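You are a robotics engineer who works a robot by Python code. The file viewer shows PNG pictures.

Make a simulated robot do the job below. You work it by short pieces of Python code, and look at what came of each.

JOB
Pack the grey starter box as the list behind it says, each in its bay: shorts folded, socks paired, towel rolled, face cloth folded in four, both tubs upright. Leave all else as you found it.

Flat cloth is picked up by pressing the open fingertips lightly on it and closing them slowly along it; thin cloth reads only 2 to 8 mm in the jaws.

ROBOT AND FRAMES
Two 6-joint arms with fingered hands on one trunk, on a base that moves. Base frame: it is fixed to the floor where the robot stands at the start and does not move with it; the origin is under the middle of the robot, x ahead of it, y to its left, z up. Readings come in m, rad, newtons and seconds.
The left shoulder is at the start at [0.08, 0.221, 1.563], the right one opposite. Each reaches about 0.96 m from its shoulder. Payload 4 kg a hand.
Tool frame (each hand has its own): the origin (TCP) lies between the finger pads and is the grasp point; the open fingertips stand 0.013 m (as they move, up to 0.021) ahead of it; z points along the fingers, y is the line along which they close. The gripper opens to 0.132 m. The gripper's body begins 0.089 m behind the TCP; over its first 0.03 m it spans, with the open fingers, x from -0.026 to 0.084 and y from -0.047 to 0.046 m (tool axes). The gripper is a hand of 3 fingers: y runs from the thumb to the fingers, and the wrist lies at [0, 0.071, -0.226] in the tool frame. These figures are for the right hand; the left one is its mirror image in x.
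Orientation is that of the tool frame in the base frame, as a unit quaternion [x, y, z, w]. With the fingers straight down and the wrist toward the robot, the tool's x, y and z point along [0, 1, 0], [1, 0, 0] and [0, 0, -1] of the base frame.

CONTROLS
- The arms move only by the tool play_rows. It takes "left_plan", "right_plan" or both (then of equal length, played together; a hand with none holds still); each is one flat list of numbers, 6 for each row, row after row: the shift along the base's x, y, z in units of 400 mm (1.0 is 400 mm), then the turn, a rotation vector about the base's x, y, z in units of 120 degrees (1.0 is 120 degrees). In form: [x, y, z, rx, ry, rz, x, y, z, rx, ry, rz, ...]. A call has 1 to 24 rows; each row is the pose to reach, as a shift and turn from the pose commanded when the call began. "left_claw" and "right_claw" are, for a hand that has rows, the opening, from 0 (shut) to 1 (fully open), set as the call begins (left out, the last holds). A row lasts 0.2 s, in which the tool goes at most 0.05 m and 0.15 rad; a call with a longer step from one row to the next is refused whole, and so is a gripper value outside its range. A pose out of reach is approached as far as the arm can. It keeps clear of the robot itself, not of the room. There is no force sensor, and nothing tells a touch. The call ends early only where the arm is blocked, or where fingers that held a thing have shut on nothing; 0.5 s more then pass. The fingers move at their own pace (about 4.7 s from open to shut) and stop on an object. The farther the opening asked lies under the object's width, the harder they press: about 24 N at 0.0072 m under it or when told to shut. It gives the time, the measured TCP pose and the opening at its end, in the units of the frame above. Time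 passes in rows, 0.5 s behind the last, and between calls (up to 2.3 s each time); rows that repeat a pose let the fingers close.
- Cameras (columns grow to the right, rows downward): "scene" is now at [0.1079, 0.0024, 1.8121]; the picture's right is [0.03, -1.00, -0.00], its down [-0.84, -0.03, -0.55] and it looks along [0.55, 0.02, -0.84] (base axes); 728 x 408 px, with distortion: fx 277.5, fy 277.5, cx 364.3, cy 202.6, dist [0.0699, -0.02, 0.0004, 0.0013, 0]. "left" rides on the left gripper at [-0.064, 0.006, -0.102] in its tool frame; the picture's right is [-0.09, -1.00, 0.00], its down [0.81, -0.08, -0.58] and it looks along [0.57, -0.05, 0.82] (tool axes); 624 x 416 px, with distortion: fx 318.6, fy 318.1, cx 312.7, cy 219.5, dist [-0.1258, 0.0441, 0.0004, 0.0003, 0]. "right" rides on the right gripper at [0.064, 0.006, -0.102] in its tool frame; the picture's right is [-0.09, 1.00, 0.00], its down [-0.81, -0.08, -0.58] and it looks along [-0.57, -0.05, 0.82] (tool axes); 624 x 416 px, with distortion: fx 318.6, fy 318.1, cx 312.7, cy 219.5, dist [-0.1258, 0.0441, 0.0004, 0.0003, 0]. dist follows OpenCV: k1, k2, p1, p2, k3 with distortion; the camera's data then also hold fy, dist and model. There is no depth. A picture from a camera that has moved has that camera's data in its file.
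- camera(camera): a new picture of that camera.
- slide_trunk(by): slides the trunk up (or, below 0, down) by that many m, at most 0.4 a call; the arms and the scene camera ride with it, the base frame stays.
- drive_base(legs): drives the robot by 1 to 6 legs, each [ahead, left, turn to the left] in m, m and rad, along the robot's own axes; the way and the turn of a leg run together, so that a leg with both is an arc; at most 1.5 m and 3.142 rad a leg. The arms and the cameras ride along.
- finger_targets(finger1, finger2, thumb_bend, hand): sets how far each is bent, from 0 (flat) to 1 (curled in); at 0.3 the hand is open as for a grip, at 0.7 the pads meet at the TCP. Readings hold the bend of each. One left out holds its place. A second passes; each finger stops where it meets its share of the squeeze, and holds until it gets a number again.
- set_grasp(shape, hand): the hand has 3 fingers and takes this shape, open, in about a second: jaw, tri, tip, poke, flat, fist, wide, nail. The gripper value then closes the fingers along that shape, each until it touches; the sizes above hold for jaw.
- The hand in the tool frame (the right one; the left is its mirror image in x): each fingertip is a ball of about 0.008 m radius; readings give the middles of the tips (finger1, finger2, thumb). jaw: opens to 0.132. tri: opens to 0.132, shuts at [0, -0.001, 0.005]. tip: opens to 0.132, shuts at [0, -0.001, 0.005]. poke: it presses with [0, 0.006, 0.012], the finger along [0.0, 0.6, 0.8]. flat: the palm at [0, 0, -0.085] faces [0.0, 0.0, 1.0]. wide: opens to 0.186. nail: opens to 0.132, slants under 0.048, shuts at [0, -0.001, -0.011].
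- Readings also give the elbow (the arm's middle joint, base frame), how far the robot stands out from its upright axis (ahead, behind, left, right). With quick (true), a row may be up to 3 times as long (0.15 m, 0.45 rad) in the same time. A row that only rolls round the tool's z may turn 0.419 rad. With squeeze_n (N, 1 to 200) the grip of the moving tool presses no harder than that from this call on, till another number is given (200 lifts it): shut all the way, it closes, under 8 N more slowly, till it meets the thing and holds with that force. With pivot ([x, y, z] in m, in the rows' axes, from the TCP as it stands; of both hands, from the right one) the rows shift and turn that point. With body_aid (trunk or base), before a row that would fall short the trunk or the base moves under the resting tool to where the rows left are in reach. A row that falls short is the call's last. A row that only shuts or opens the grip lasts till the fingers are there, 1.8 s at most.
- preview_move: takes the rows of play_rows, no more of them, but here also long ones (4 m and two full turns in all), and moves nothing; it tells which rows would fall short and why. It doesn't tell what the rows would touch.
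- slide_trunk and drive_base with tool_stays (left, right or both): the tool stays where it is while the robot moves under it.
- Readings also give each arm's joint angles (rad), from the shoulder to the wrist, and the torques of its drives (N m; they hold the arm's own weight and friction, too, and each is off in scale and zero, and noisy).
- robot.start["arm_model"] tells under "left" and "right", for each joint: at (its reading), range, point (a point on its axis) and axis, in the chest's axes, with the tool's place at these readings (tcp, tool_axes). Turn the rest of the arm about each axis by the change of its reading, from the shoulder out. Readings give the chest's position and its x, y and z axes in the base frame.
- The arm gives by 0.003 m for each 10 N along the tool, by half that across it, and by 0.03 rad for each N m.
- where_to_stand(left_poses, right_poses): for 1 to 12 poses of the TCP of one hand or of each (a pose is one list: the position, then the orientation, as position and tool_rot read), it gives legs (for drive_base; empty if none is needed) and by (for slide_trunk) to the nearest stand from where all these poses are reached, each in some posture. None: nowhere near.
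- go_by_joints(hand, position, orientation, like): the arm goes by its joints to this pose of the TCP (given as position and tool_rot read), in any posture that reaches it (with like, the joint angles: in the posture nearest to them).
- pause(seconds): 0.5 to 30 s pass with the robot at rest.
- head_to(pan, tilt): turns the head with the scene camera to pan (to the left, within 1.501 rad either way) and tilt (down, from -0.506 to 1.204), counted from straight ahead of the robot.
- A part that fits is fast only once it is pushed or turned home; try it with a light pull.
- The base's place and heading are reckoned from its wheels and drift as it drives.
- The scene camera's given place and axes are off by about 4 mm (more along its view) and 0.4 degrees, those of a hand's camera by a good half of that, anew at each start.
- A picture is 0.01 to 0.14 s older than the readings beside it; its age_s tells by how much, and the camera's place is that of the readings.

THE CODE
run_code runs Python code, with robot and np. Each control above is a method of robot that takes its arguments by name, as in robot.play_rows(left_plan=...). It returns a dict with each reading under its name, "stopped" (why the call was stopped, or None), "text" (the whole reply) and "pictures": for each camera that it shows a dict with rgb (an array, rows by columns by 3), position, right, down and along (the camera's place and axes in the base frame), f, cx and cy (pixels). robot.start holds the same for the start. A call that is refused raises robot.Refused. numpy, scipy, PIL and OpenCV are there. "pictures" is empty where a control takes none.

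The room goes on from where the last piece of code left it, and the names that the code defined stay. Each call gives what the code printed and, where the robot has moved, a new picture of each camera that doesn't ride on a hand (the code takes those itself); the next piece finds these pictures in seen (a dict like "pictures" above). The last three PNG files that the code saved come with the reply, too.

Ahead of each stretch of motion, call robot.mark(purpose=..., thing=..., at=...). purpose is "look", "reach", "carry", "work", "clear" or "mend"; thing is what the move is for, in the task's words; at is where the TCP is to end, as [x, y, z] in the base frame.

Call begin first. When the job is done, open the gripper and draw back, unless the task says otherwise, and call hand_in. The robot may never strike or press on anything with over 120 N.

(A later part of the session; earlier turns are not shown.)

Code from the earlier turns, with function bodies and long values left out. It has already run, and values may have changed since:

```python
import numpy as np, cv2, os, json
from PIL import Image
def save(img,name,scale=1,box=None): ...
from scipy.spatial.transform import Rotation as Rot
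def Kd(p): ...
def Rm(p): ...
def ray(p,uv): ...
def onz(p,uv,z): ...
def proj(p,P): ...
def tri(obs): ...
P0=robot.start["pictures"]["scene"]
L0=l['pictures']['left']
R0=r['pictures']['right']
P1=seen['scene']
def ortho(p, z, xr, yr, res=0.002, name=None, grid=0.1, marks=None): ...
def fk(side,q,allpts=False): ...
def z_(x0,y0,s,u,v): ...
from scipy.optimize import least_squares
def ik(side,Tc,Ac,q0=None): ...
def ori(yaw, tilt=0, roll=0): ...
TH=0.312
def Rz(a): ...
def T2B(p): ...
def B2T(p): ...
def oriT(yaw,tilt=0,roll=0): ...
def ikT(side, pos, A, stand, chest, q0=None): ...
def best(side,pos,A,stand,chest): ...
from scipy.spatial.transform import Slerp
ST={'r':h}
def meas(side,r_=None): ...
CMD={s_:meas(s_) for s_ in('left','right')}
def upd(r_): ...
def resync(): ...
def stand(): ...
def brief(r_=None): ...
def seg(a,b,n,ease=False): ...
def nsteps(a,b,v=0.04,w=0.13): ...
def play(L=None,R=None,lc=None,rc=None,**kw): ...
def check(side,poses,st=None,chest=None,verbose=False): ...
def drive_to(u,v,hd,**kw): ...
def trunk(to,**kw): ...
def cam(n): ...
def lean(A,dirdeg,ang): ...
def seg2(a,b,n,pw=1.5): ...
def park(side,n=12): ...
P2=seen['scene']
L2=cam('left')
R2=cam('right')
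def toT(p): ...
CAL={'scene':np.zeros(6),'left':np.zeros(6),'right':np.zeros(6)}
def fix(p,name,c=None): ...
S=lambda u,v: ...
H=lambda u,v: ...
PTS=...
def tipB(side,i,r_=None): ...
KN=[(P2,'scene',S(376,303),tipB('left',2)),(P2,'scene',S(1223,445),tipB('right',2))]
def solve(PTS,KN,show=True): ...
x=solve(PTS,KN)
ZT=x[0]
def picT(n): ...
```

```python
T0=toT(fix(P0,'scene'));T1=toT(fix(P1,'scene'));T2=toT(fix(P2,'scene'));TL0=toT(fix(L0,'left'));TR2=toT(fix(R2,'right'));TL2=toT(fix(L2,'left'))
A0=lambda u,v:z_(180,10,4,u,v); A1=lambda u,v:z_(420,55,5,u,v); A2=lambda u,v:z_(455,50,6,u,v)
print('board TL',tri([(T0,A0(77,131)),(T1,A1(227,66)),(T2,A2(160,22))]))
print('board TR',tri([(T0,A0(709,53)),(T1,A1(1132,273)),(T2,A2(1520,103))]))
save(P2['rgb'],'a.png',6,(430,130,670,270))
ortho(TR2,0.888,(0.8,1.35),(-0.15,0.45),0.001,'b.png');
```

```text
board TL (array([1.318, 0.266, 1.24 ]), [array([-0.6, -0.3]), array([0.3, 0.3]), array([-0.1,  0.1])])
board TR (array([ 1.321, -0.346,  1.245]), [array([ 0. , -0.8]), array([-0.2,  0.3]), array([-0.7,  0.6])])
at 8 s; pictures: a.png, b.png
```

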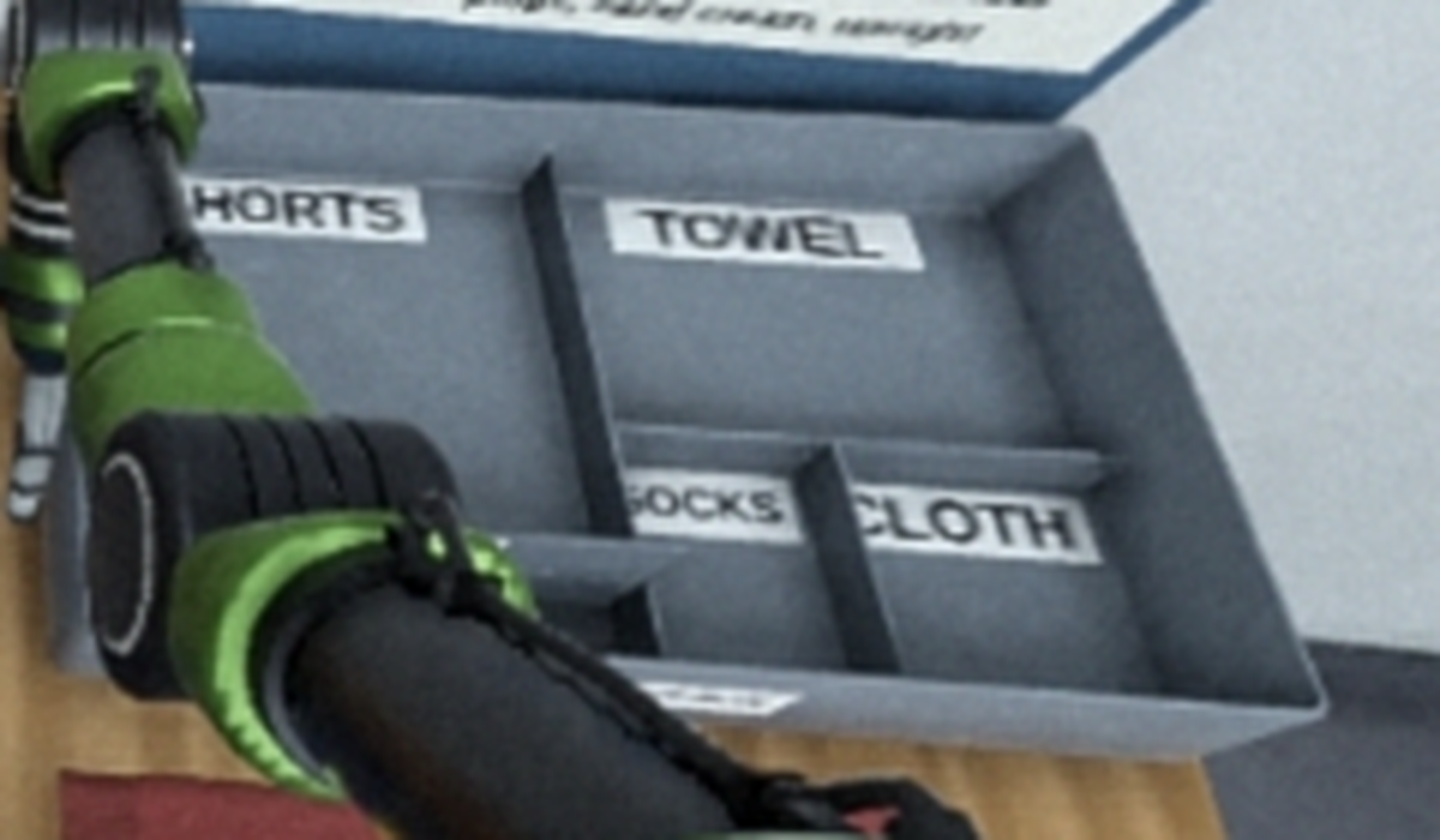

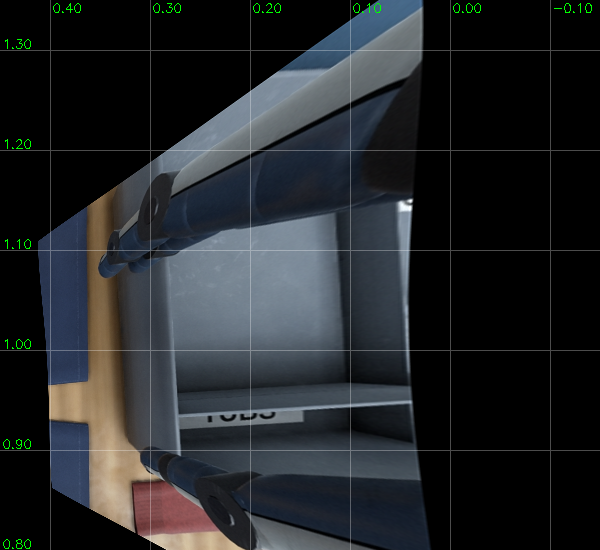

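```python
def rowsof(P_,start):
    p0,A0=start; rows=[]
    for p_,A in P_: rows+=list((p_-p0)/0.4)+list(Rot.from_matrix(A@A0.T).as_rotvec()/np.radians(120))
    return [float(x) for x in rows]
def prev(L=None,R=None,show=False):
    a={}; n=max(len(L or []),len(R or []))
    idx=np.unique(np.round(np.linspace(0,n-1,min(n,24))).astype(int))
    for s_,P_ in(('left',L),('right',R)):
        if P_:
            P_=P_+[P_[-1]]*(n-len(P_)); a[s_+'_plan']=rowsof([P_[i] for i in idx],CMD[s_])
    pv=robot.preview_move(**a); bad=[k for k in pv if 'would fall short' in k and pv[k]]
    if bad or show: print(pv['text'])
    return not bad
def steps_ok(side,P_):
    a=CMD[side]; m=0;w=0
    for b in P_:
        m=max(m,np.linalg.norm(b[0]-a[0])); w=max(w,Rot.from_matrix(b[1]@a[1].T).magnitude()); a=b
    return m,w
def play(L=None,R=None,lc=None,rc=None,noprev=False,tol=0.012,**kw):
    for s_,P_ in(('left',L),('right',R)):
        if P_:
            m,w=steps_ok(s_,P_); k=3 if kw.get('quick') else 1
            assert m<0.0499*k and w<0.1499*k,(s_,m,w)
    if not noprev: assert prev(L,R),'preview short'
    n=max(len(L or []),len(R or [])); i=0
    if L: L=L+[L[-1]]*(n-len(L))
    if R: R=R+[R[-1]]*(n-len(R))
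    nch=int(np.ceil(n/24)); sz=int(np.ceil(n/nch))
    while i<n:
        a=dict(kw)
        for s_,P_,c in(('left',L,lc),('right',R,rc)):
            if P_:
                a[s_+'_plan']=rowsof(P_[i:i+sz],CMD[s_])
                if c is not None and i==0: a[s_+'_claw']=float(c)
        r_=upd(robot.play_rows(**a)); bad=bool(r_['stopped'])
        for s_,P_ in(('left',L),('right',R)):
            if P_:
                CMD[s_]=P_[min(i+sz,n)-1]; p_,A=meas(s_)
                if np.linalg.norm(p_-CMD[s_][0])>tol or Rot.from_matrix(A@CMD[s_][1].T).magnitude()>0.08: bad=True
            TIPS.append((r_[s_+'_shape'],r_[s_+'_finger_gap'],r_[s_+'_fingertips'],r_[s_+'_bend']))
        if bad:
            print(r_['text']); brief(); resync(); raise RuntimeError('move ended short: %s'%r_['stopped'])
        i+=sz
    return r_
TIPS=[]
def fkB(side,q,st=None,chest=None,allpts=False):
    st=st or stand(); chest=chest or ST['r']['chest position'][2]
    Rb=Rz(TH+np.radians(st[2])); c=T2B([st[0],st[1],chest])+Rb@np.array([0.0095,0,-0.002])
    T,A,pts=fk(side,q,True)
    return (c+Rb@T,Rb@A,c+pts@Rb.T) if allpts else (c+Rb@T,Rb@A)
def resample(P_,start,n=None,v=0.042,w=0.13,ease=0.0):
    allp=[start]+P_; d=[0]
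    for a,b in zip(allp[:-1],allp[1:]): d.append(d[-1]+max(np.linalg.norm(b[0]-a[0])/v,Rot.from_matrix(b[1]@a[1].T).magnitude()/w,1e-6))
    d=np.array(d); n=max(n or 0,int(np.ceil(d[-1]*(1+ease*0.57))))
    s_=np.arange(1,n+1)/n; s_=(1-ease)*s_+ease*(0.5-0.5*np.cos(np.pi*s_)); s_=np.clip(s_*d[-1],0,d[-1])
    sl=Slerp(d,Rot.from_matrix(np.array([a[1] for a in allp]))); pos=np.array([a[0] for a in allp])
    return [(np.array([np.interp(k,d,pos[:,j]) for j in range(3)]),sl(k).as_matrix()) for k in s_]
def jpath(side,goal,n=None,q0=None,start=None,qs=None):
    start=start or CMD[side]; qa=np.array(qs if qs is not None else ST['r'][side+'_joint angles'])
    qb,e=ikT(side,B2T(goal[0]),goal[1],stand(),ST['r']['chest position'][2],q0 if q0 is not None else qa)
    assert e<0.002,(side,e,qb)
    pa,Aa=fkB(side,qa); dp=start[0]-pa; dr=Rot.from_matrix(start[1]@Aa.T).as_rotvec(); out=[]
    for k in np.linspace(0,1,41)[1:]:
        p_,A=fkB(side,qa+(qb-qa)*k); out.append((p_+dp*(1-k),Rot.from_rotvec(dr*(1-k)).as_matrix()@A))
    out[-1]=goal
    return resample(out,start,n)
def pT(p,yaw,ldir=0,lang=0): return (T2B(p),Rz(TH)@lean(ori(yaw),ldir,lang))
def ride(pose,st_from,st_to,dz=0):
    a=T2B([st_from[0],st_from[1],0]); b=T2B([st_to[0],st_to[1],0]); Rr=Rz(np.radians(st_to[2]-st_from[2]))
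    return (Rr@(pose[0]-a)+b+[0,0,dz],Rr@pose[1])
def show(P_,k=1):
    for p_,A in P_[::k]: print('   ',np.round(B2T(p_),3),'z',np.round(B2T(A[:,2]),2),'y',np.round(B2T(A[:,1]),2))
SA=(0.53,0.47,14); CH=1.42
hR=pT([1.212,0.388,0.855],-38); hL=pT([1.09,0.783,0.855],42)
for s_,g in(('right',hR),('left',hL)):
    for z in(0.855,0.82,0.81):
        print(s_,z,ikT(s_,np.r_[B2T(g[0])[:2],z],g[1],SA,CH,np.array([0,0.8,0,0.5,0.3,-1.8,0.5])))
gR=ride(hR,SA,stand(),1.5626-CH); gL=ride(hL,SA,stand(),1.5626-CH)
R=jpath('right',gR,8); L=jpath('left',gL,8); show(R); show(L); print(prev(L,R))
```

```text
right 0.855 (array([ 0.132,  0.7  ,  0.   ,  0.755,  0.505, -1.949,  0.847]), np.float64(9.602424402133315e-13))
right 0.82 (array([ 0.132,  0.767,  0.   ,  0.523,  0.481, -1.804,  0.765]), np.float64(4.036358211962635e-10))
right 0.81 (array([ 0.132,  0.811,  0.   ,  0.406,  0.474, -1.74 ,  0.731]), np.float64(4.851807430308082e-09))
left 0.855 (array([-0.034,  0.769,  0.   ,  0.592,  0.363, -1.997,  0.577]), np.float64(0.015729823507377828))
left 0.82 (array([-0.033,  0.706,  0.   ,  0.636,  0.352, -1.953,  0.55 ]), np.float64(2.2786138648752645e-09))
left 0.81 (array([-0.033,  0.731,  0.   ,  0.558,  0.346, -1.903,  0.531]), np.float64(1.8569472384985014e-14))
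Traceback (most recent call last):
  File "code16", line 80, in <module>
    R=jpath('right',gR,8); L=jpath('left',gL,8); show(R); show(L); print(prev(L,R))
                             ~~~~~^^^^^^^^^^^^^
  File "code16", line 62, in jpath
    assert e<0.002,(side,e,qb)
           ^^^^^^^
AssertionError: ('left', np.float64(0.015729823512340084), array([-0.034,  0.769,  0.   ,  0.592,  0.363, -1.997,  0.577]))
at 8 s; pictures: none, as the robot has not moved
```

```python
hL=pT([1.09,0.783,0.855],46,14,6)
gR=ride(hR,SA,stand(),1.5626-CH); gL=ride(hL,SA,stand(),1.5626-CH)
R=jpath('right',gR,8); L=jpath('left',gL,8); show(R); show(L); ok=prev(L,R); print(ok)
if ok:
    robot.mark(purpose="reach",thing="shorts, far waist and hem corners",at=list(hR[0]))
    play(L,R,lc=0.05/0.132,rc=0.05/0.132); brief()
    drive_to(*SA); brief()
    L3=cam('left');R3=cam('right');P3=cam('scene')
    trunk(CH); brief(); print(ST['r']['text'])
    L4=cam('left');R4=cam('right')
    save(L4['rgb'],'l.png',2); save(R4['rgb'],'r.png',2)
```

```text
Traceback (most recent call last):
  File "code17", line 4, in <module>
    R=jpath('right',gR,8); L=jpath('left',gL,8); show(R); show(L); ok=prev(L,R); print(ok)
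                             ~~~~~^^^^^^^^^^^^^
  File "code16", line 62, in jpath
    assert e<0.002,(side,e,qb)
           ^^^^^^^
AssertionError: ('left', np.float64(0.012800401426656637), array([-0.03 ,  0.556,  0.   ,  0.996,  0.407, -1.997,  0.673]))
at 8 s; pictures: none, as the robot has not moved
```

```python
for CH in (1.42,1.44):
 for SA in((0.53,0.47,14),(0.53,0.47,18),(0.54,0.45,20),(0.55,0.47,18)):
  for yl in (46,56):
    o=[]
    for s_,g in(('right',pT([1.212,0.388,0],-38)),('left',pT([1.09,0.783,0],yl))):
        for z in(0.86,0.812):
            q,e=ikT(s_,np.r_[B2T(g[0])[:2],z],g[1],SA,CH,np.array([0,0.8,0,0.5,0.3,-1.8,0.5])); o.append((round(q[3],2),round(q[5],2),round(e,3)))
    print(CH,SA,yl,np.array(o).ravel())
```

```text
1.42 (0.53, 0.47, 14) 46 [ 0.78  -1.97   0.     0.43  -1.75   0.     0.65  -2.     0.017  0.61  -1.91   0.   ]
1.42 (0.53, 0.47, 14) 56 [ 0.78  -1.97   0.     0.43  -1.75   0.     0.87  -2.     0.009  0.69  -1.88   0.   ]
1.42 (0.53, 0.47, 18) 46 [ 0.87  -2.     0.004  0.64  -1.85   0.     0.66  -2.     0.006  0.3   -1.77   0.   ]
1.42 (0.53, 0.47, 18) 56 [ 0.87  -2.     0.004  0.64  -1.85   0.     0.81  -1.99   0.     0.5   -1.79   0.   ]
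1.42 (0.54, 0.45, 20) 46 [ 0.96  -2.     0.009  0.78  -1.89   0.     0.62  -2.     0.006  0.21  -1.73   0.001]
1.42 (0.54, 0.45, 20) 56 [ 0.96  -2.     0.009  0.78  -1.89   0.     0.78  -1.99   0.     0.44  -1.78   0.   ]
1.42 (0.55, 0.47, 18) 46 [ 0.98  -2.     0.015  0.82  -1.92   0.     0.65  -2.     0.02   0.65  -1.92   0.   ]
1.42 (0.55, 0.47, 18) 56 [ 0.98  -2.     0.015  0.82  -1.92   0.     0.9   -2.     0.011  0.73  -1.89   0.   ]
1.44 (0.53, 0.47, 14) 46 [ 0.67  -1.89   0.     0.21  -1.61   0.004  0.73  -2.     0.004  0.4   -1.78   0.   ]
1.44 (0.53, 0.47, 14) 56 [ 0.67  -1.89   0.     0.21  -1.61   0.004  0.84  -1.98   0.     0.53  -1.78   0.   ]
1.44 (0.53, 0.47, 18) 46 [ 0.8   -1.95   0.     0.46  -1.74   0.     0.62  -1.95   0.     0.21  -1.67   0.007]
1.44 (0.53, 0.47, 18) 56 [ 0.8   -1.95   0.     0.46  -1.74   0.     0.7   -1.92   0.     0.21  -1.63   0.002]
1.44 (0.54, 0.45, 20) 46 [ 0.91  -1.98   0.     0.65  -1.81   0.     0.59  -1.95   0.     0.21  -1.68   0.008]
1.44 (0.54, 0.45, 20) 56 [ 0.91  -1.98   0.     0.65  -1.81   0.     0.67  -1.92   0.     0.21  -1.64   0.004]
1.44 (0.55, 0.47, 18) 46 [ 0.94  -2.     0.002  0.71  -1.84   0.     0.74  -2.     0.007  0.47  -1.82   0.   ]
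1.44 (0.55, 0.47, 18) 56 [ 0.94  -2.     0.002  0.71  -1.84   0.     0.87  -1.99   0.     0.58  -1.8    0.   ]
at 8 s; pictures: none, as the robot has not moved
```

```python
SA=(0.54,0.47,16); CH=1.44
hR=pT([1.212,0.388,0.85],-40); hL=pT([1.09,0.783,0.85],54)
gR=ride(hR,SA,stand(),1.5626-CH); gL=ride(hL,SA,stand(),1.5626-CH)
R=jpath('right',gR,8); L=jpath('left',gL,8); show(R); show(L); ok=prev(L,R); print(ok)
if ok:
    robot.mark(purpose="reach",thing="shorts, far waist and hem corners",at=list(hR[0]))
    play(L,R,lc=0.05/0.132,rc=0.05/0.132); brief()
    drive_to(*SA); brief()
    L3=cam('left');R3=cam('right');P3=cam('scene')
    trunk(CH); brief(); print(ST['r']['text'])
    L4=cam('left');R4=cam('right')
    save(L4['rgb'],'l.png',2); save(R4['rgb'],'r.png',2)
```

```text
[1.    0.333 0.932] z [ 0.04 -0.01 -1.  ] y [1.   0.03 0.04]
    [1.008 0.331 0.936] z [ 0.06 -0.01 -1.  ] y [ 0.99 -0.09  0.06]
    [1.016 0.329 0.941] z [ 0.06 -0.02 -1.  ] y [ 0.97 -0.22  0.07]
    [1.022 0.327 0.946] z [ 0.07 -0.02 -1.  ] y [ 0.94 -0.34  0.07]
    [1.028 0.325 0.952] z [ 0.06 -0.03 -1.  ] y [ 0.89 -0.45  0.06]
    [1.033 0.323 0.958] z [ 0.05 -0.02 -1.  ] y [ 0.83 -0.56  0.05]
    [1.036 0.322 0.965] z [ 0.03 -0.01 -1.  ] y [ 0.75 -0.66  0.03]
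    [1.039 0.321 0.973] z [-0.  0. -1.] y [ 0.66 -0.75 -0.  ]
    [0.987 0.806 0.982] z [ 0.03  0.02 -1.  ] y [0.98 0.18 0.04]
    [0.988 0.796 0.979] z [ 0.05  0.02 -1.  ] y [0.96 0.27 0.05]
    [0.989 0.786 0.977] z [ 0.05  0.03 -1.  ] y [0.93 0.35 0.06]
    [0.988 0.776 0.975] z [ 0.05  0.03 -1.  ] y [0.9  0.43 0.06]
    [0.987 0.765 0.973] z [ 0.05  0.03 -1.  ] y [0.86 0.51 0.06]
    [0.984 0.754 0.973] z [ 0.04  0.02 -1.  ] y [0.81 0.58 0.04]
    [0.98  0.742 0.972] z [ 0.02  0.01 -1.  ] y [0.76 0.65 0.02]
    [0.976 0.73  0.973] z [-0. -0. -1.] y [ 0.7   0.72 -0.  ]
True
t 11.1 stopped None stand [0.386 0.5   7.678] chest 1.5626
  left T [0.974 0.73  0.975] err [-2.4 -0.1  1.9] rot 0.2 gap 0.0498 q [-0.04  0.64  0.    0.81  0.47 -1.96  0.77]
  right T [1.038 0.322 0.974] err [-1.8  0.1  1.2] rot 0.3 gap 0.0493 q [ 0.17  0.64  0.    0.79  0.51 -1.91  0.86]
t 13.6 stopped None stand [ 0.537  0.468 15.986] chest 1.5626
  left T [1.085 0.782 0.975] err [-2.3  1.4  2.2] rot 0.2 gap 0.0498 q [-0.04  0.63  0.    0.81  0.47 -1.96  0.77]
  right T [1.207 0.387 0.975] err [-1.8  1.7  1.9] rot 0.2 gap 0.0493 q [ 0.17  0.64  0.    0.79  0.51 -1.91  0.86]
t 15.8 stopped None stand [ 0.537  0.468 15.986] chest 1.4398
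  left T [1.085 0.782 0.852] err [-2.1  1.4  2.1] rot 0.2 gap 0.0498 q [-0.04  0.63  0.    0.81  0.47 -1.97  0.77]
  right T [1.208 0.387 0.851] err [-1.4  1.3  1.5] rot 0.2 gap 0.0493 q [ 0.17  0.64  0.    0.79  0.51 -1.91  0.86]
t: 15.8
left_position: [0.7926, 1.0772, 0.8519]
left_tool_rot: [0.159, 0.987, 0.001, 0.0]
left_finger_gap: 0.0498
left_shape: jaw
left_bend: [0.55, 0.55, 0.55]
left_fingertips: [[-0.0115, 0.032, 0.0057], [0.0115, 0.0325, 0.0049], [-0.0008, -0.0334, 0.0045]]
left_joint angles: [-0.044, 0.634, 0.0, 0.813, 0.469, -1.967, 0.773]
left_joint torques: [-0.82, 14.93, 2.02, 2.69, 0.26, -0.4, -0.34]
left_elbow: [0.525, 0.969, 1.16]
right_position: [1.0305, 0.7388, 0.8513]
right_tool_rot: [0.83, 0.557, 0.001, 0.001]
right_finger_gap: 0.0493
right_shape: jaw
right_bend: [0.55, 0.55, 0.55]
right_fingertips: [[0.0122, 0.0333, 0.007], [-0.0119, 0.0327, 0.0059], [-0.0006, -0.0334, 0.0045]]
right_joint angles: [0.168, 0.644, 0.0, 0.794, 0.513, -1.911, 0.862]
right_joint torques: [1.84, 21.91, 1.94, 6.17, 0.19, -0.4, 0.02]
right_elbow: [0.787, 0.574, 1.163]
trunk travel left (down, up): [-0.693, 0.147]
robot x, y, heading: [0.3675, 0.61, 0.591]
stands out: [0.72, 0.29, 0.3, 0.38]
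chest position: [0.3692, 0.6122, 1.4398]
chest axes: [[0.8324, 0.5542, -0.0034], [-0.5542, 0.8324, 0.0003], [0.003, 0.0016, 1.0]]
head pan, tilt: [0.002, 1.098]
at 16 s; pictures: scene, l.png, r.png
```

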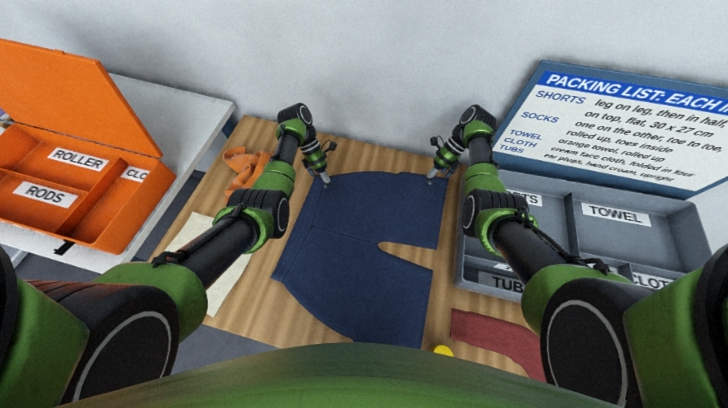

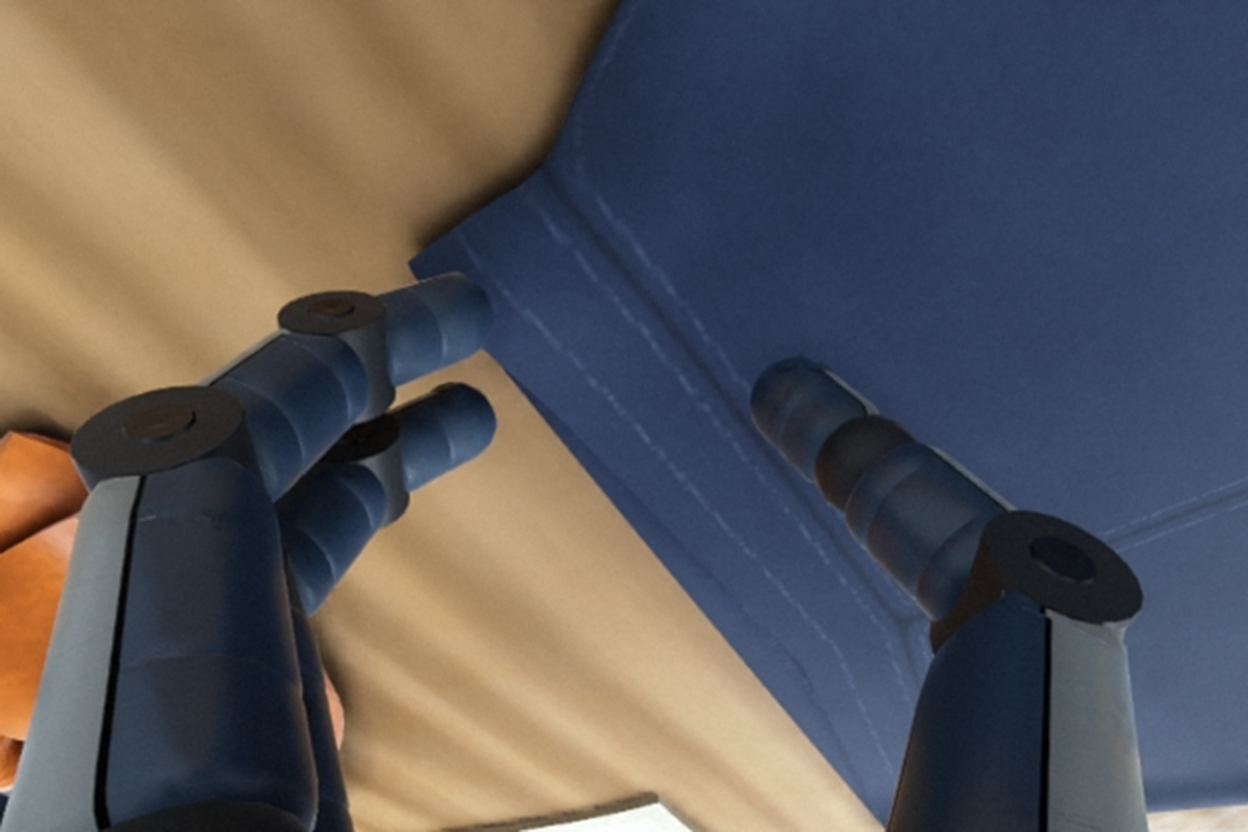

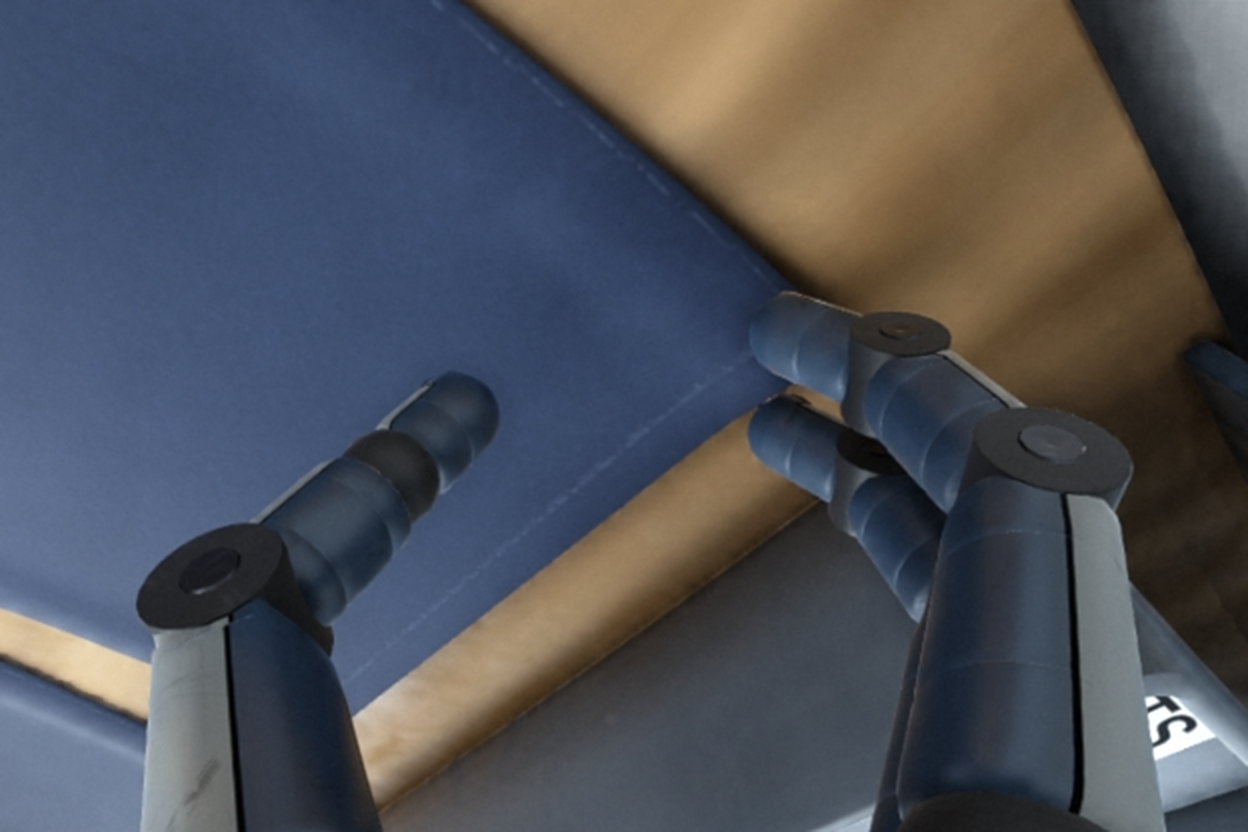

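```python
def fT(p,n): return toT(fix(p,n))
def sweep(pa,pb,region,zs,res=0.001):
    out=[]
    for z in zs:
        a=ortho(pa,z,region[0],region[1],res,grid=0).astype(np.float32).mean(2); b=ortho(pb,z,region[0],region[1],res,grid=0).astype(np.float32).mean(2)
        f=lambda im:cv2.GaussianBlur(im,(0,0),1.2)-cv2.GaussianBlur(im,(0,0),6)
        a=f(a)[8:-8,8:-8];b=f(b)[8:-8,8:-8]; out.append((a*b).sum()/np.sqrt((a*a).sum()*(b*b).sum()))
    i=int(np.argmax(out)); return round(zs[i],4),round(float(out[i]),3)
def tipsT(side): return [B2T(tipB(side,i)) for i in range(3)]
a=ortho(fT(L3,'left'),0.806,(0.9,1.3),(0.6,1.0),0.0007,grid=0.05); b=ortho(fT(L4,'left'),0.806,(0.9,1.3),(0.6,1.0),0.0007,grid=0.05,marks=tipsT('left'))
Image.fromarray(np.hstack([a,b])).save('a.png')
a=ortho(fT(R3,'right'),0.806,(1.0,1.4),(0.2,0.6),0.0007,grid=0.05); b=ortho(fT(R4,'right'),0.806,(1.0,1.4),(0.2,0.6),0.0007,grid=0.05,marks=tipsT('right'))
Image.fromarray(np.hstack([a,b])).save('b.png')
```

```text
at 16 s; pictures: a.png, b.png
```

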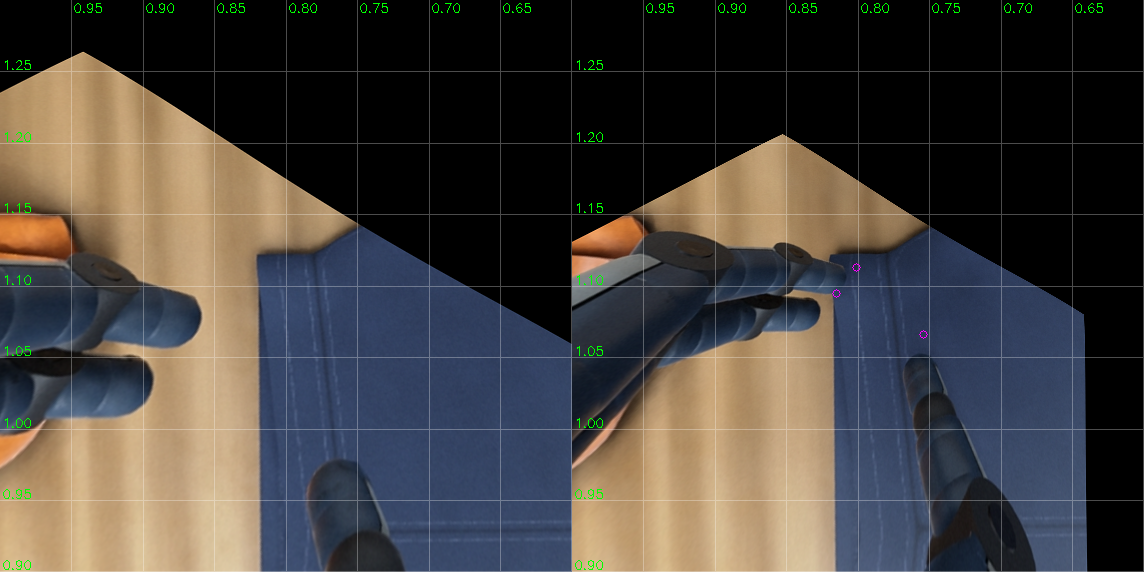

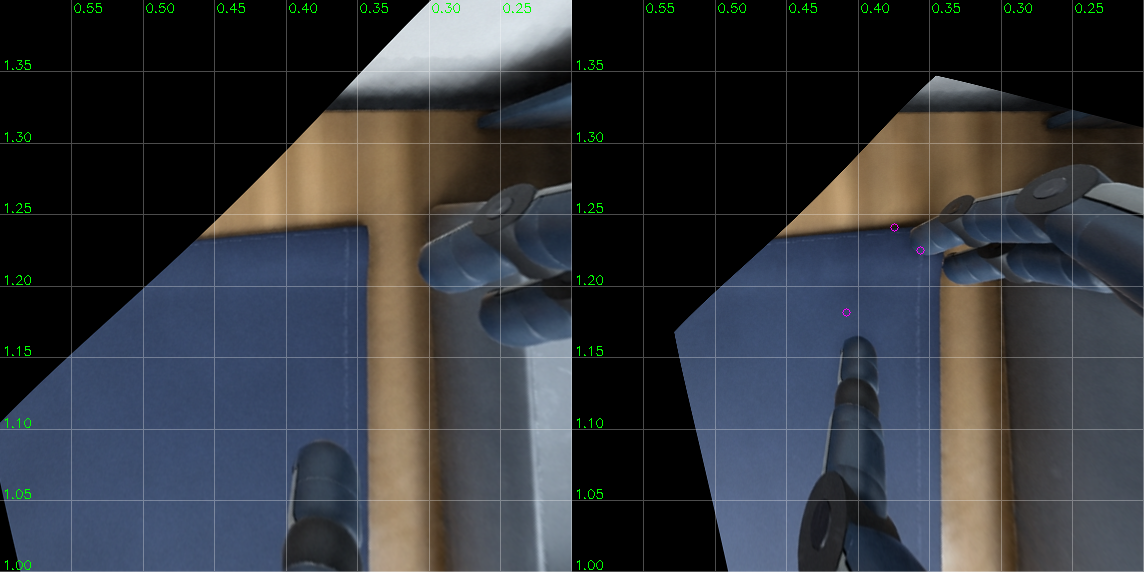

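```python
zs=np.arange(0.785,0.825,0.0005)
la,lb,ra,rb=fT(L3,'left'),fT(L4,'left'),fT(R3,'right'),fT(R4,'right')
print('L wood',sweep(la,lb,((0.88,0.99),(0.83,0.93)),zs))
print('L wood2',sweep(la,lb,((1.14,1.18),(0.80,0.88)),zs))
print('L edge',sweep(la,lb,((0.88,0.99),(0.80,0.85)),zs))
print('L seam',sweep(la,lb,((0.905,0.955),(0.65,0.70)),zs))
print('R wood',sweep(ra,rb,((1.26,1.31),(0.30,0.38)),zs))
print('R tableedge',sweep(ra,rb,((1.30,1.335),(0.29,0.35)),zs))
print('R hem',sweep(ra,rb,((1.0,1.14),(0.32,0.36)),zs))
print('R crotch',sweep(ra,rb,((0.87,0.98),(0.44,0.55)),zs))
P4=seen['scene']; save(P4['rgb'],'a.png',5,(520,55,728,200))
```

```text
L wood (np.float64(0.7965), 0.924)
L wood2 (np.float64(0.794), 0.915)
L edge (np.float64(0.797), 0.994)
L seam (np.float64(0.801), 0.162)
R wood (np.float64(0.8065), 0.819)
R tableedge (np.float64(0.8), 0.982)
R hem (np.float64(0.807), 0.859)
R crotch (np.float64(0.801), 0.112)
at 16 s; pictures: a.png
```

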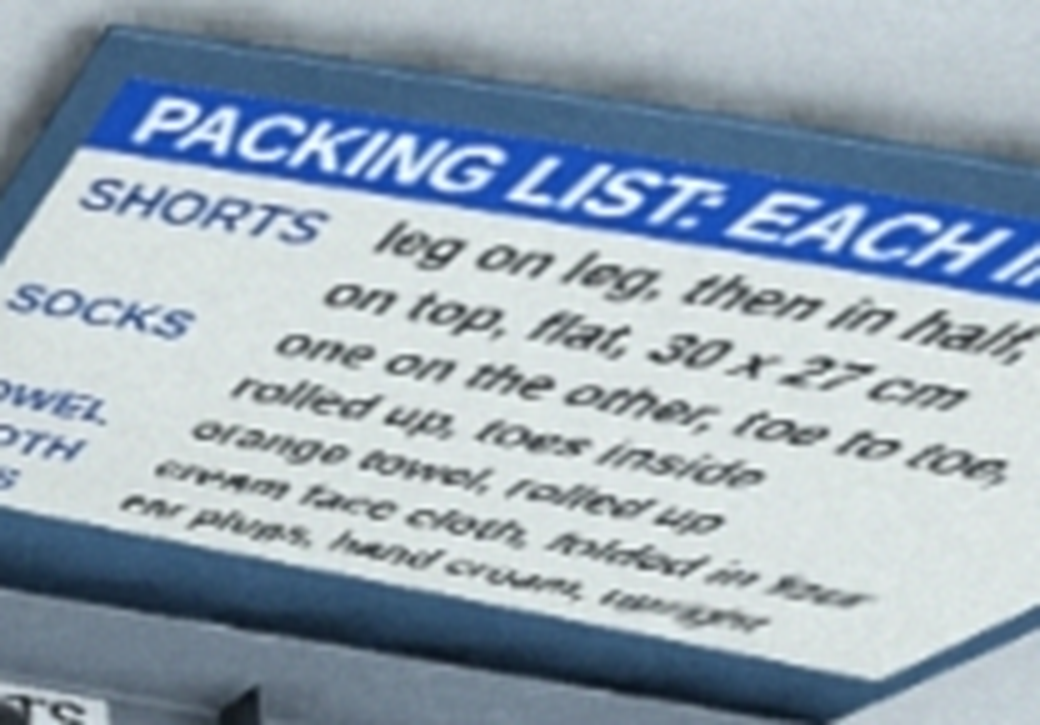

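```python
def shifted(side,d): return (CMD[side][0]+T2B(d),CMD[side][1])
def st2():
    r_=ST['r']
    for s_ in('left','right'):
        p_,A=meas(s_); print(s_,'z',p_[2],'err',np.round(B2T(p_-CMD[s_][0])*1000,1),'gap',r_[s_+'_finger_gap'],'tipz',np.round([tipB(s_,i)[2]-0.008 for i in range(3)],4),'tq',r_[s_+'_joint torques'])
robot.mark(purpose="reach",thing="shorts, far waist and hem corners",at=list(T2B([1.205,0.387,0.816])))
L=seg(CMD['left'],shifted('left',[-0.003,-0.005,0.819-CMD['left'][0][2]]),4,True)
R=seg(CMD['right'],shifted('right',[-0.003,0,0.820-CMD['right'][0][2]]),4,True)
play(L,R); st2()
for k in range(3):
    play([shifted('left',[0,0,-0.002])],[shifted('right',[0,0,-0.002])]); st2()
save(cam('left')['rgb'],'l.png',2); save(cam('right')['rgb'],'r.png',2)
```

```text
left z 0.821 err [-1.7  1.7  2. ] gap 0.0498 tipz [0.807 0.808 0.808] tq [-0.13, 14.65, 1.38, 2.44, 0.34, -0.52, -0.23]
right z 0.8213 err [-1.4  2.   1.3] gap 0.0493 tipz [0.806 0.807 0.809] tq [1.3, 22.18, 0.66, 5.64, 0.06, -0.34, 0.12]
left z 0.8186 err [-1.1  1.7  1.6] gap 0.0498 tipz [0.805 0.806 0.806] tq [-0.94, 15.57, 1.7, 2.46, 0.18, -0.54, -0.16]
right z 0.8199 err [-0.3  1.8  1.9] gap 0.0493 tipz [0.805 0.806 0.807] tq [1.41, 20.87, 1.73, 6.46, 0.22, -0.28, 0.18]
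left z 0.8169 err [-1.2  1.5  1.9] gap 0.05 tipz [0.803 0.804 0.804] tq [-1.62, 13.73, 2.78, 1.49, 0.21, -0.43, -0.29]
right z 0.8176 err [-0.7  2.2  1.6] gap 0.0493 tipz [0.803 0.804 0.805] tq [2.09, 21.33, 1.2, 6.39, 0.12, -0.27, 0.16]
left z 0.8163 err [-1.2  1.4  3.3] gap 0.0502 tipz [0.803 0.804 0.804] tq [-1.94, 13.68, 1.3, 2.12, 0.34, -0.39, -0.26]
right z 0.8165 err [-0.7  2.   2.5] gap 0.0496 tipz [0.802 0.803 0.804] tq [0.95, 20.17, 1.07, 4.15, 0.08, -0.32, 0.16]
at 19 s; pictures: scene, l.png, r.png
```

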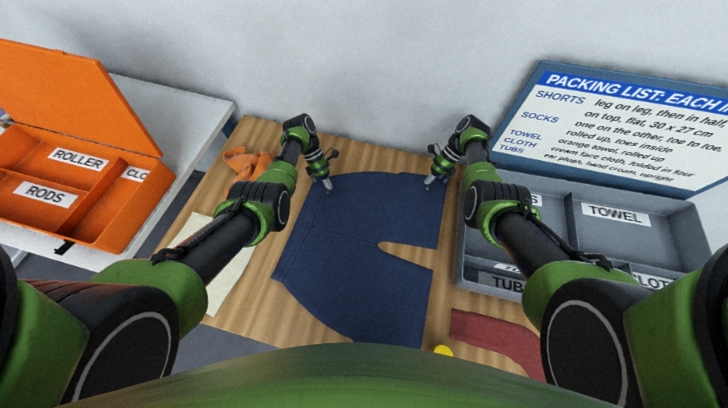

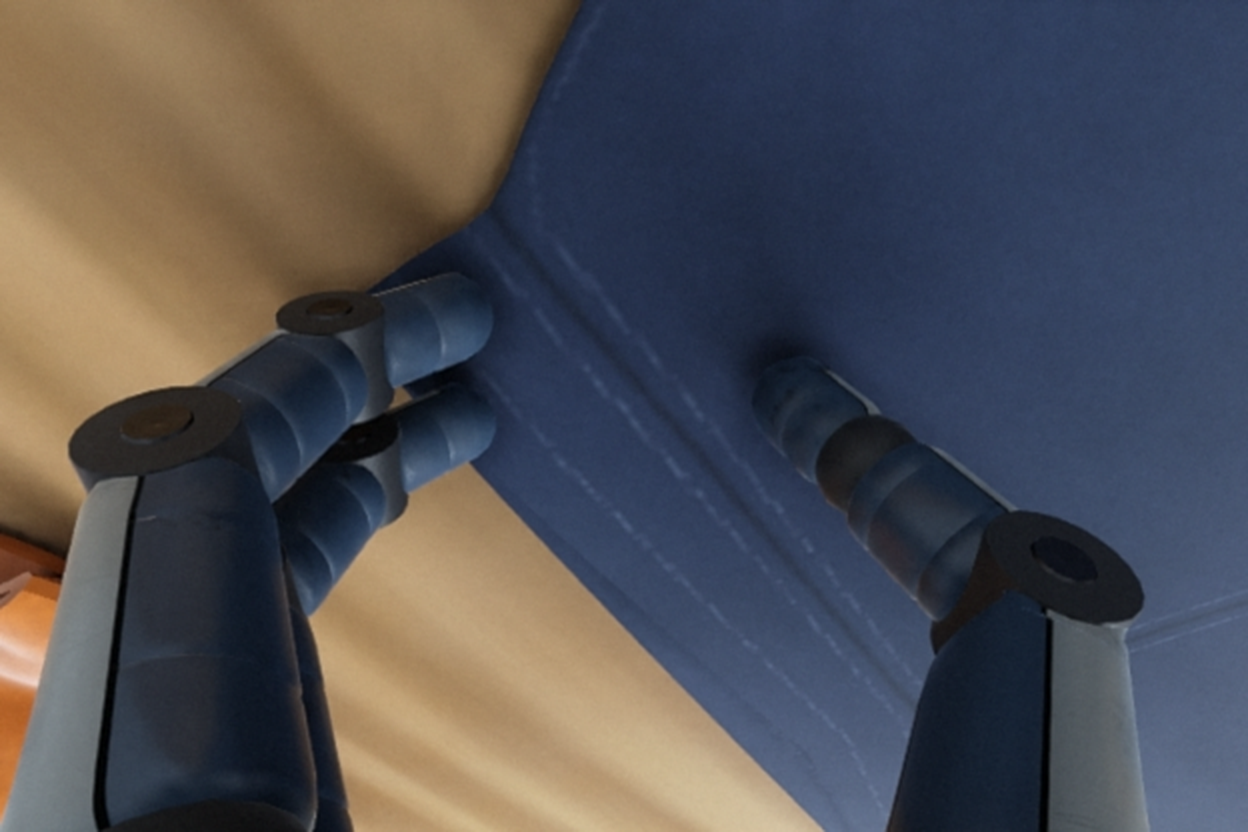

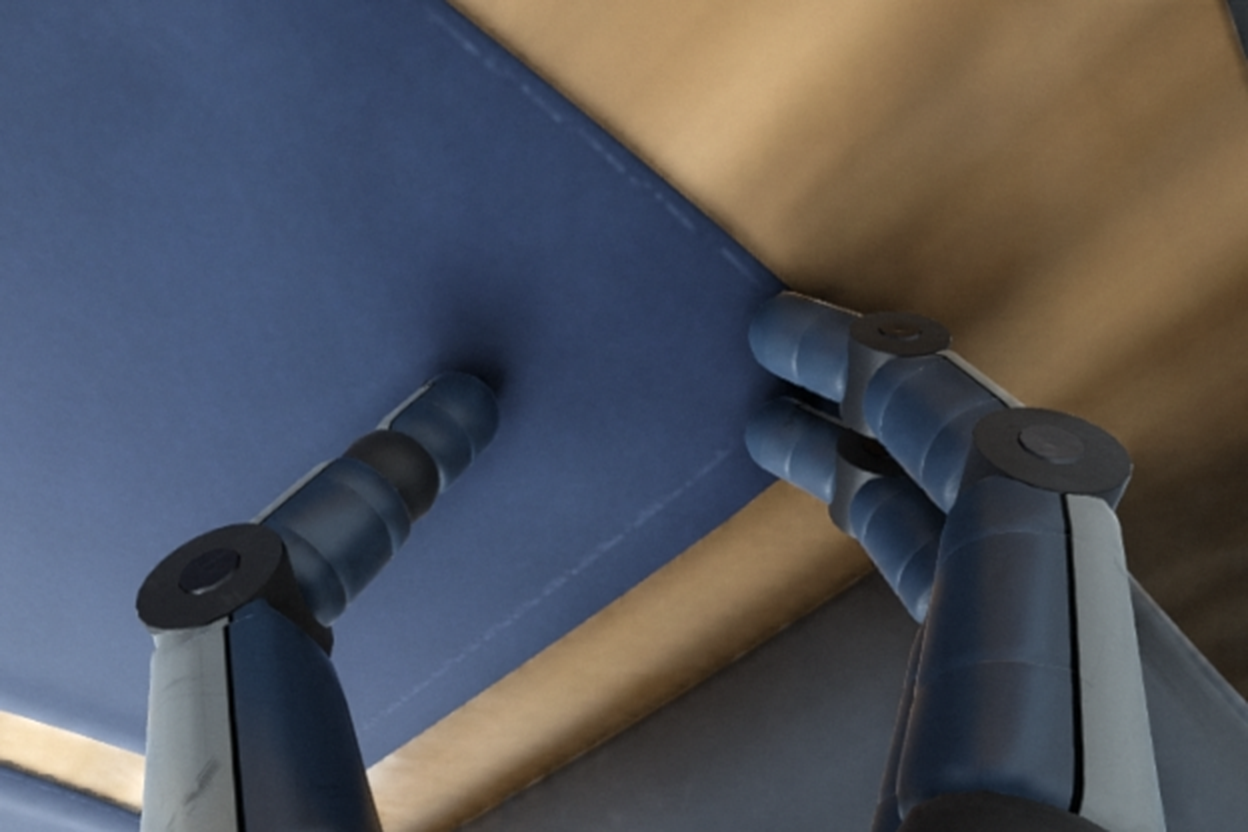

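```python
def pinch_rows(side,gap,keep=-1,dz=-0.001,extra=2,frac=1.0):
    # keep=-1: thumb stays; +1: fingers stay; 0: symmetric
    p0,A=CMD[side]; n=int(np.ceil((gap-0.004)/0.0056)); d=A[:,1].copy(); d[2]=0; d/=np.linalg.norm(d)
    out=[(p0+d*keep*frac*(gap-0.004)/2*k/n+[0,0,dz*min(1,k/2)],A) for k in range(1,n+1)]
    return out+[out[-1]]*extra
print([np.round(t,4) for t in tipsT('left')],[np.round(t,4) for t in tipsT('right')])
TH_L=tipsT('left')[2]; TH_R=tipsT('right')[2]
robot.mark(purpose="work",thing="shorts: pinch the far corners",at=list(T2B([1.19,0.40,0.816])))
play(pinch_rows('left',0.05,dz=-0.0005,frac=0.8),pinch_rows('right',0.05,dz=-0.0012,frac=0.8),lc=0,rc=0); st2(); print(ST['r']['left_fingertips'],ST['r']['right_fingertips'],ST['r']['left_bend'])
save(cam('left')['rgb'],'l.png',2); save(cam('right')['rgb'],'r.png',2)
```

```text
[array([1.111, 0.796, 0.811]), array([1.093, 0.81 , 0.812]), array([1.064, 0.75 , 0.812])] [array([1.239, 0.375, 0.81 ]), array([1.222, 0.357, 0.811]), array([1.179, 0.408, 0.812])]
left z 0.8173 err [-0.6  1.2  4.8] gap 0.0 tipz [0.803 0.804 0.805] tq [-0.69, 11.39, 1.47, 1.69, 0.15, -0.33, -0.2]
right z 0.8169 err [0.  1.7 4.1] gap 0.0 tipz [0.803 0.803 0.803] tq [1.25, 16.12, 1.69, 3.75, 0.15, -0.31, 0.21]
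[[-0.012, 0.0073, 0.0061], [0.0124, 0.0094, 0.0049], [0.0001, -0.0066, 0.004]] [[0.0116, 0.0027, 0.0057], [-0.0117, 0.004, 0.0059], [0.0007, -0.0154, 0.0053]] [0.7, 0.7, 0.7]
at 22 s; pictures: scene, l.png, r.png
```

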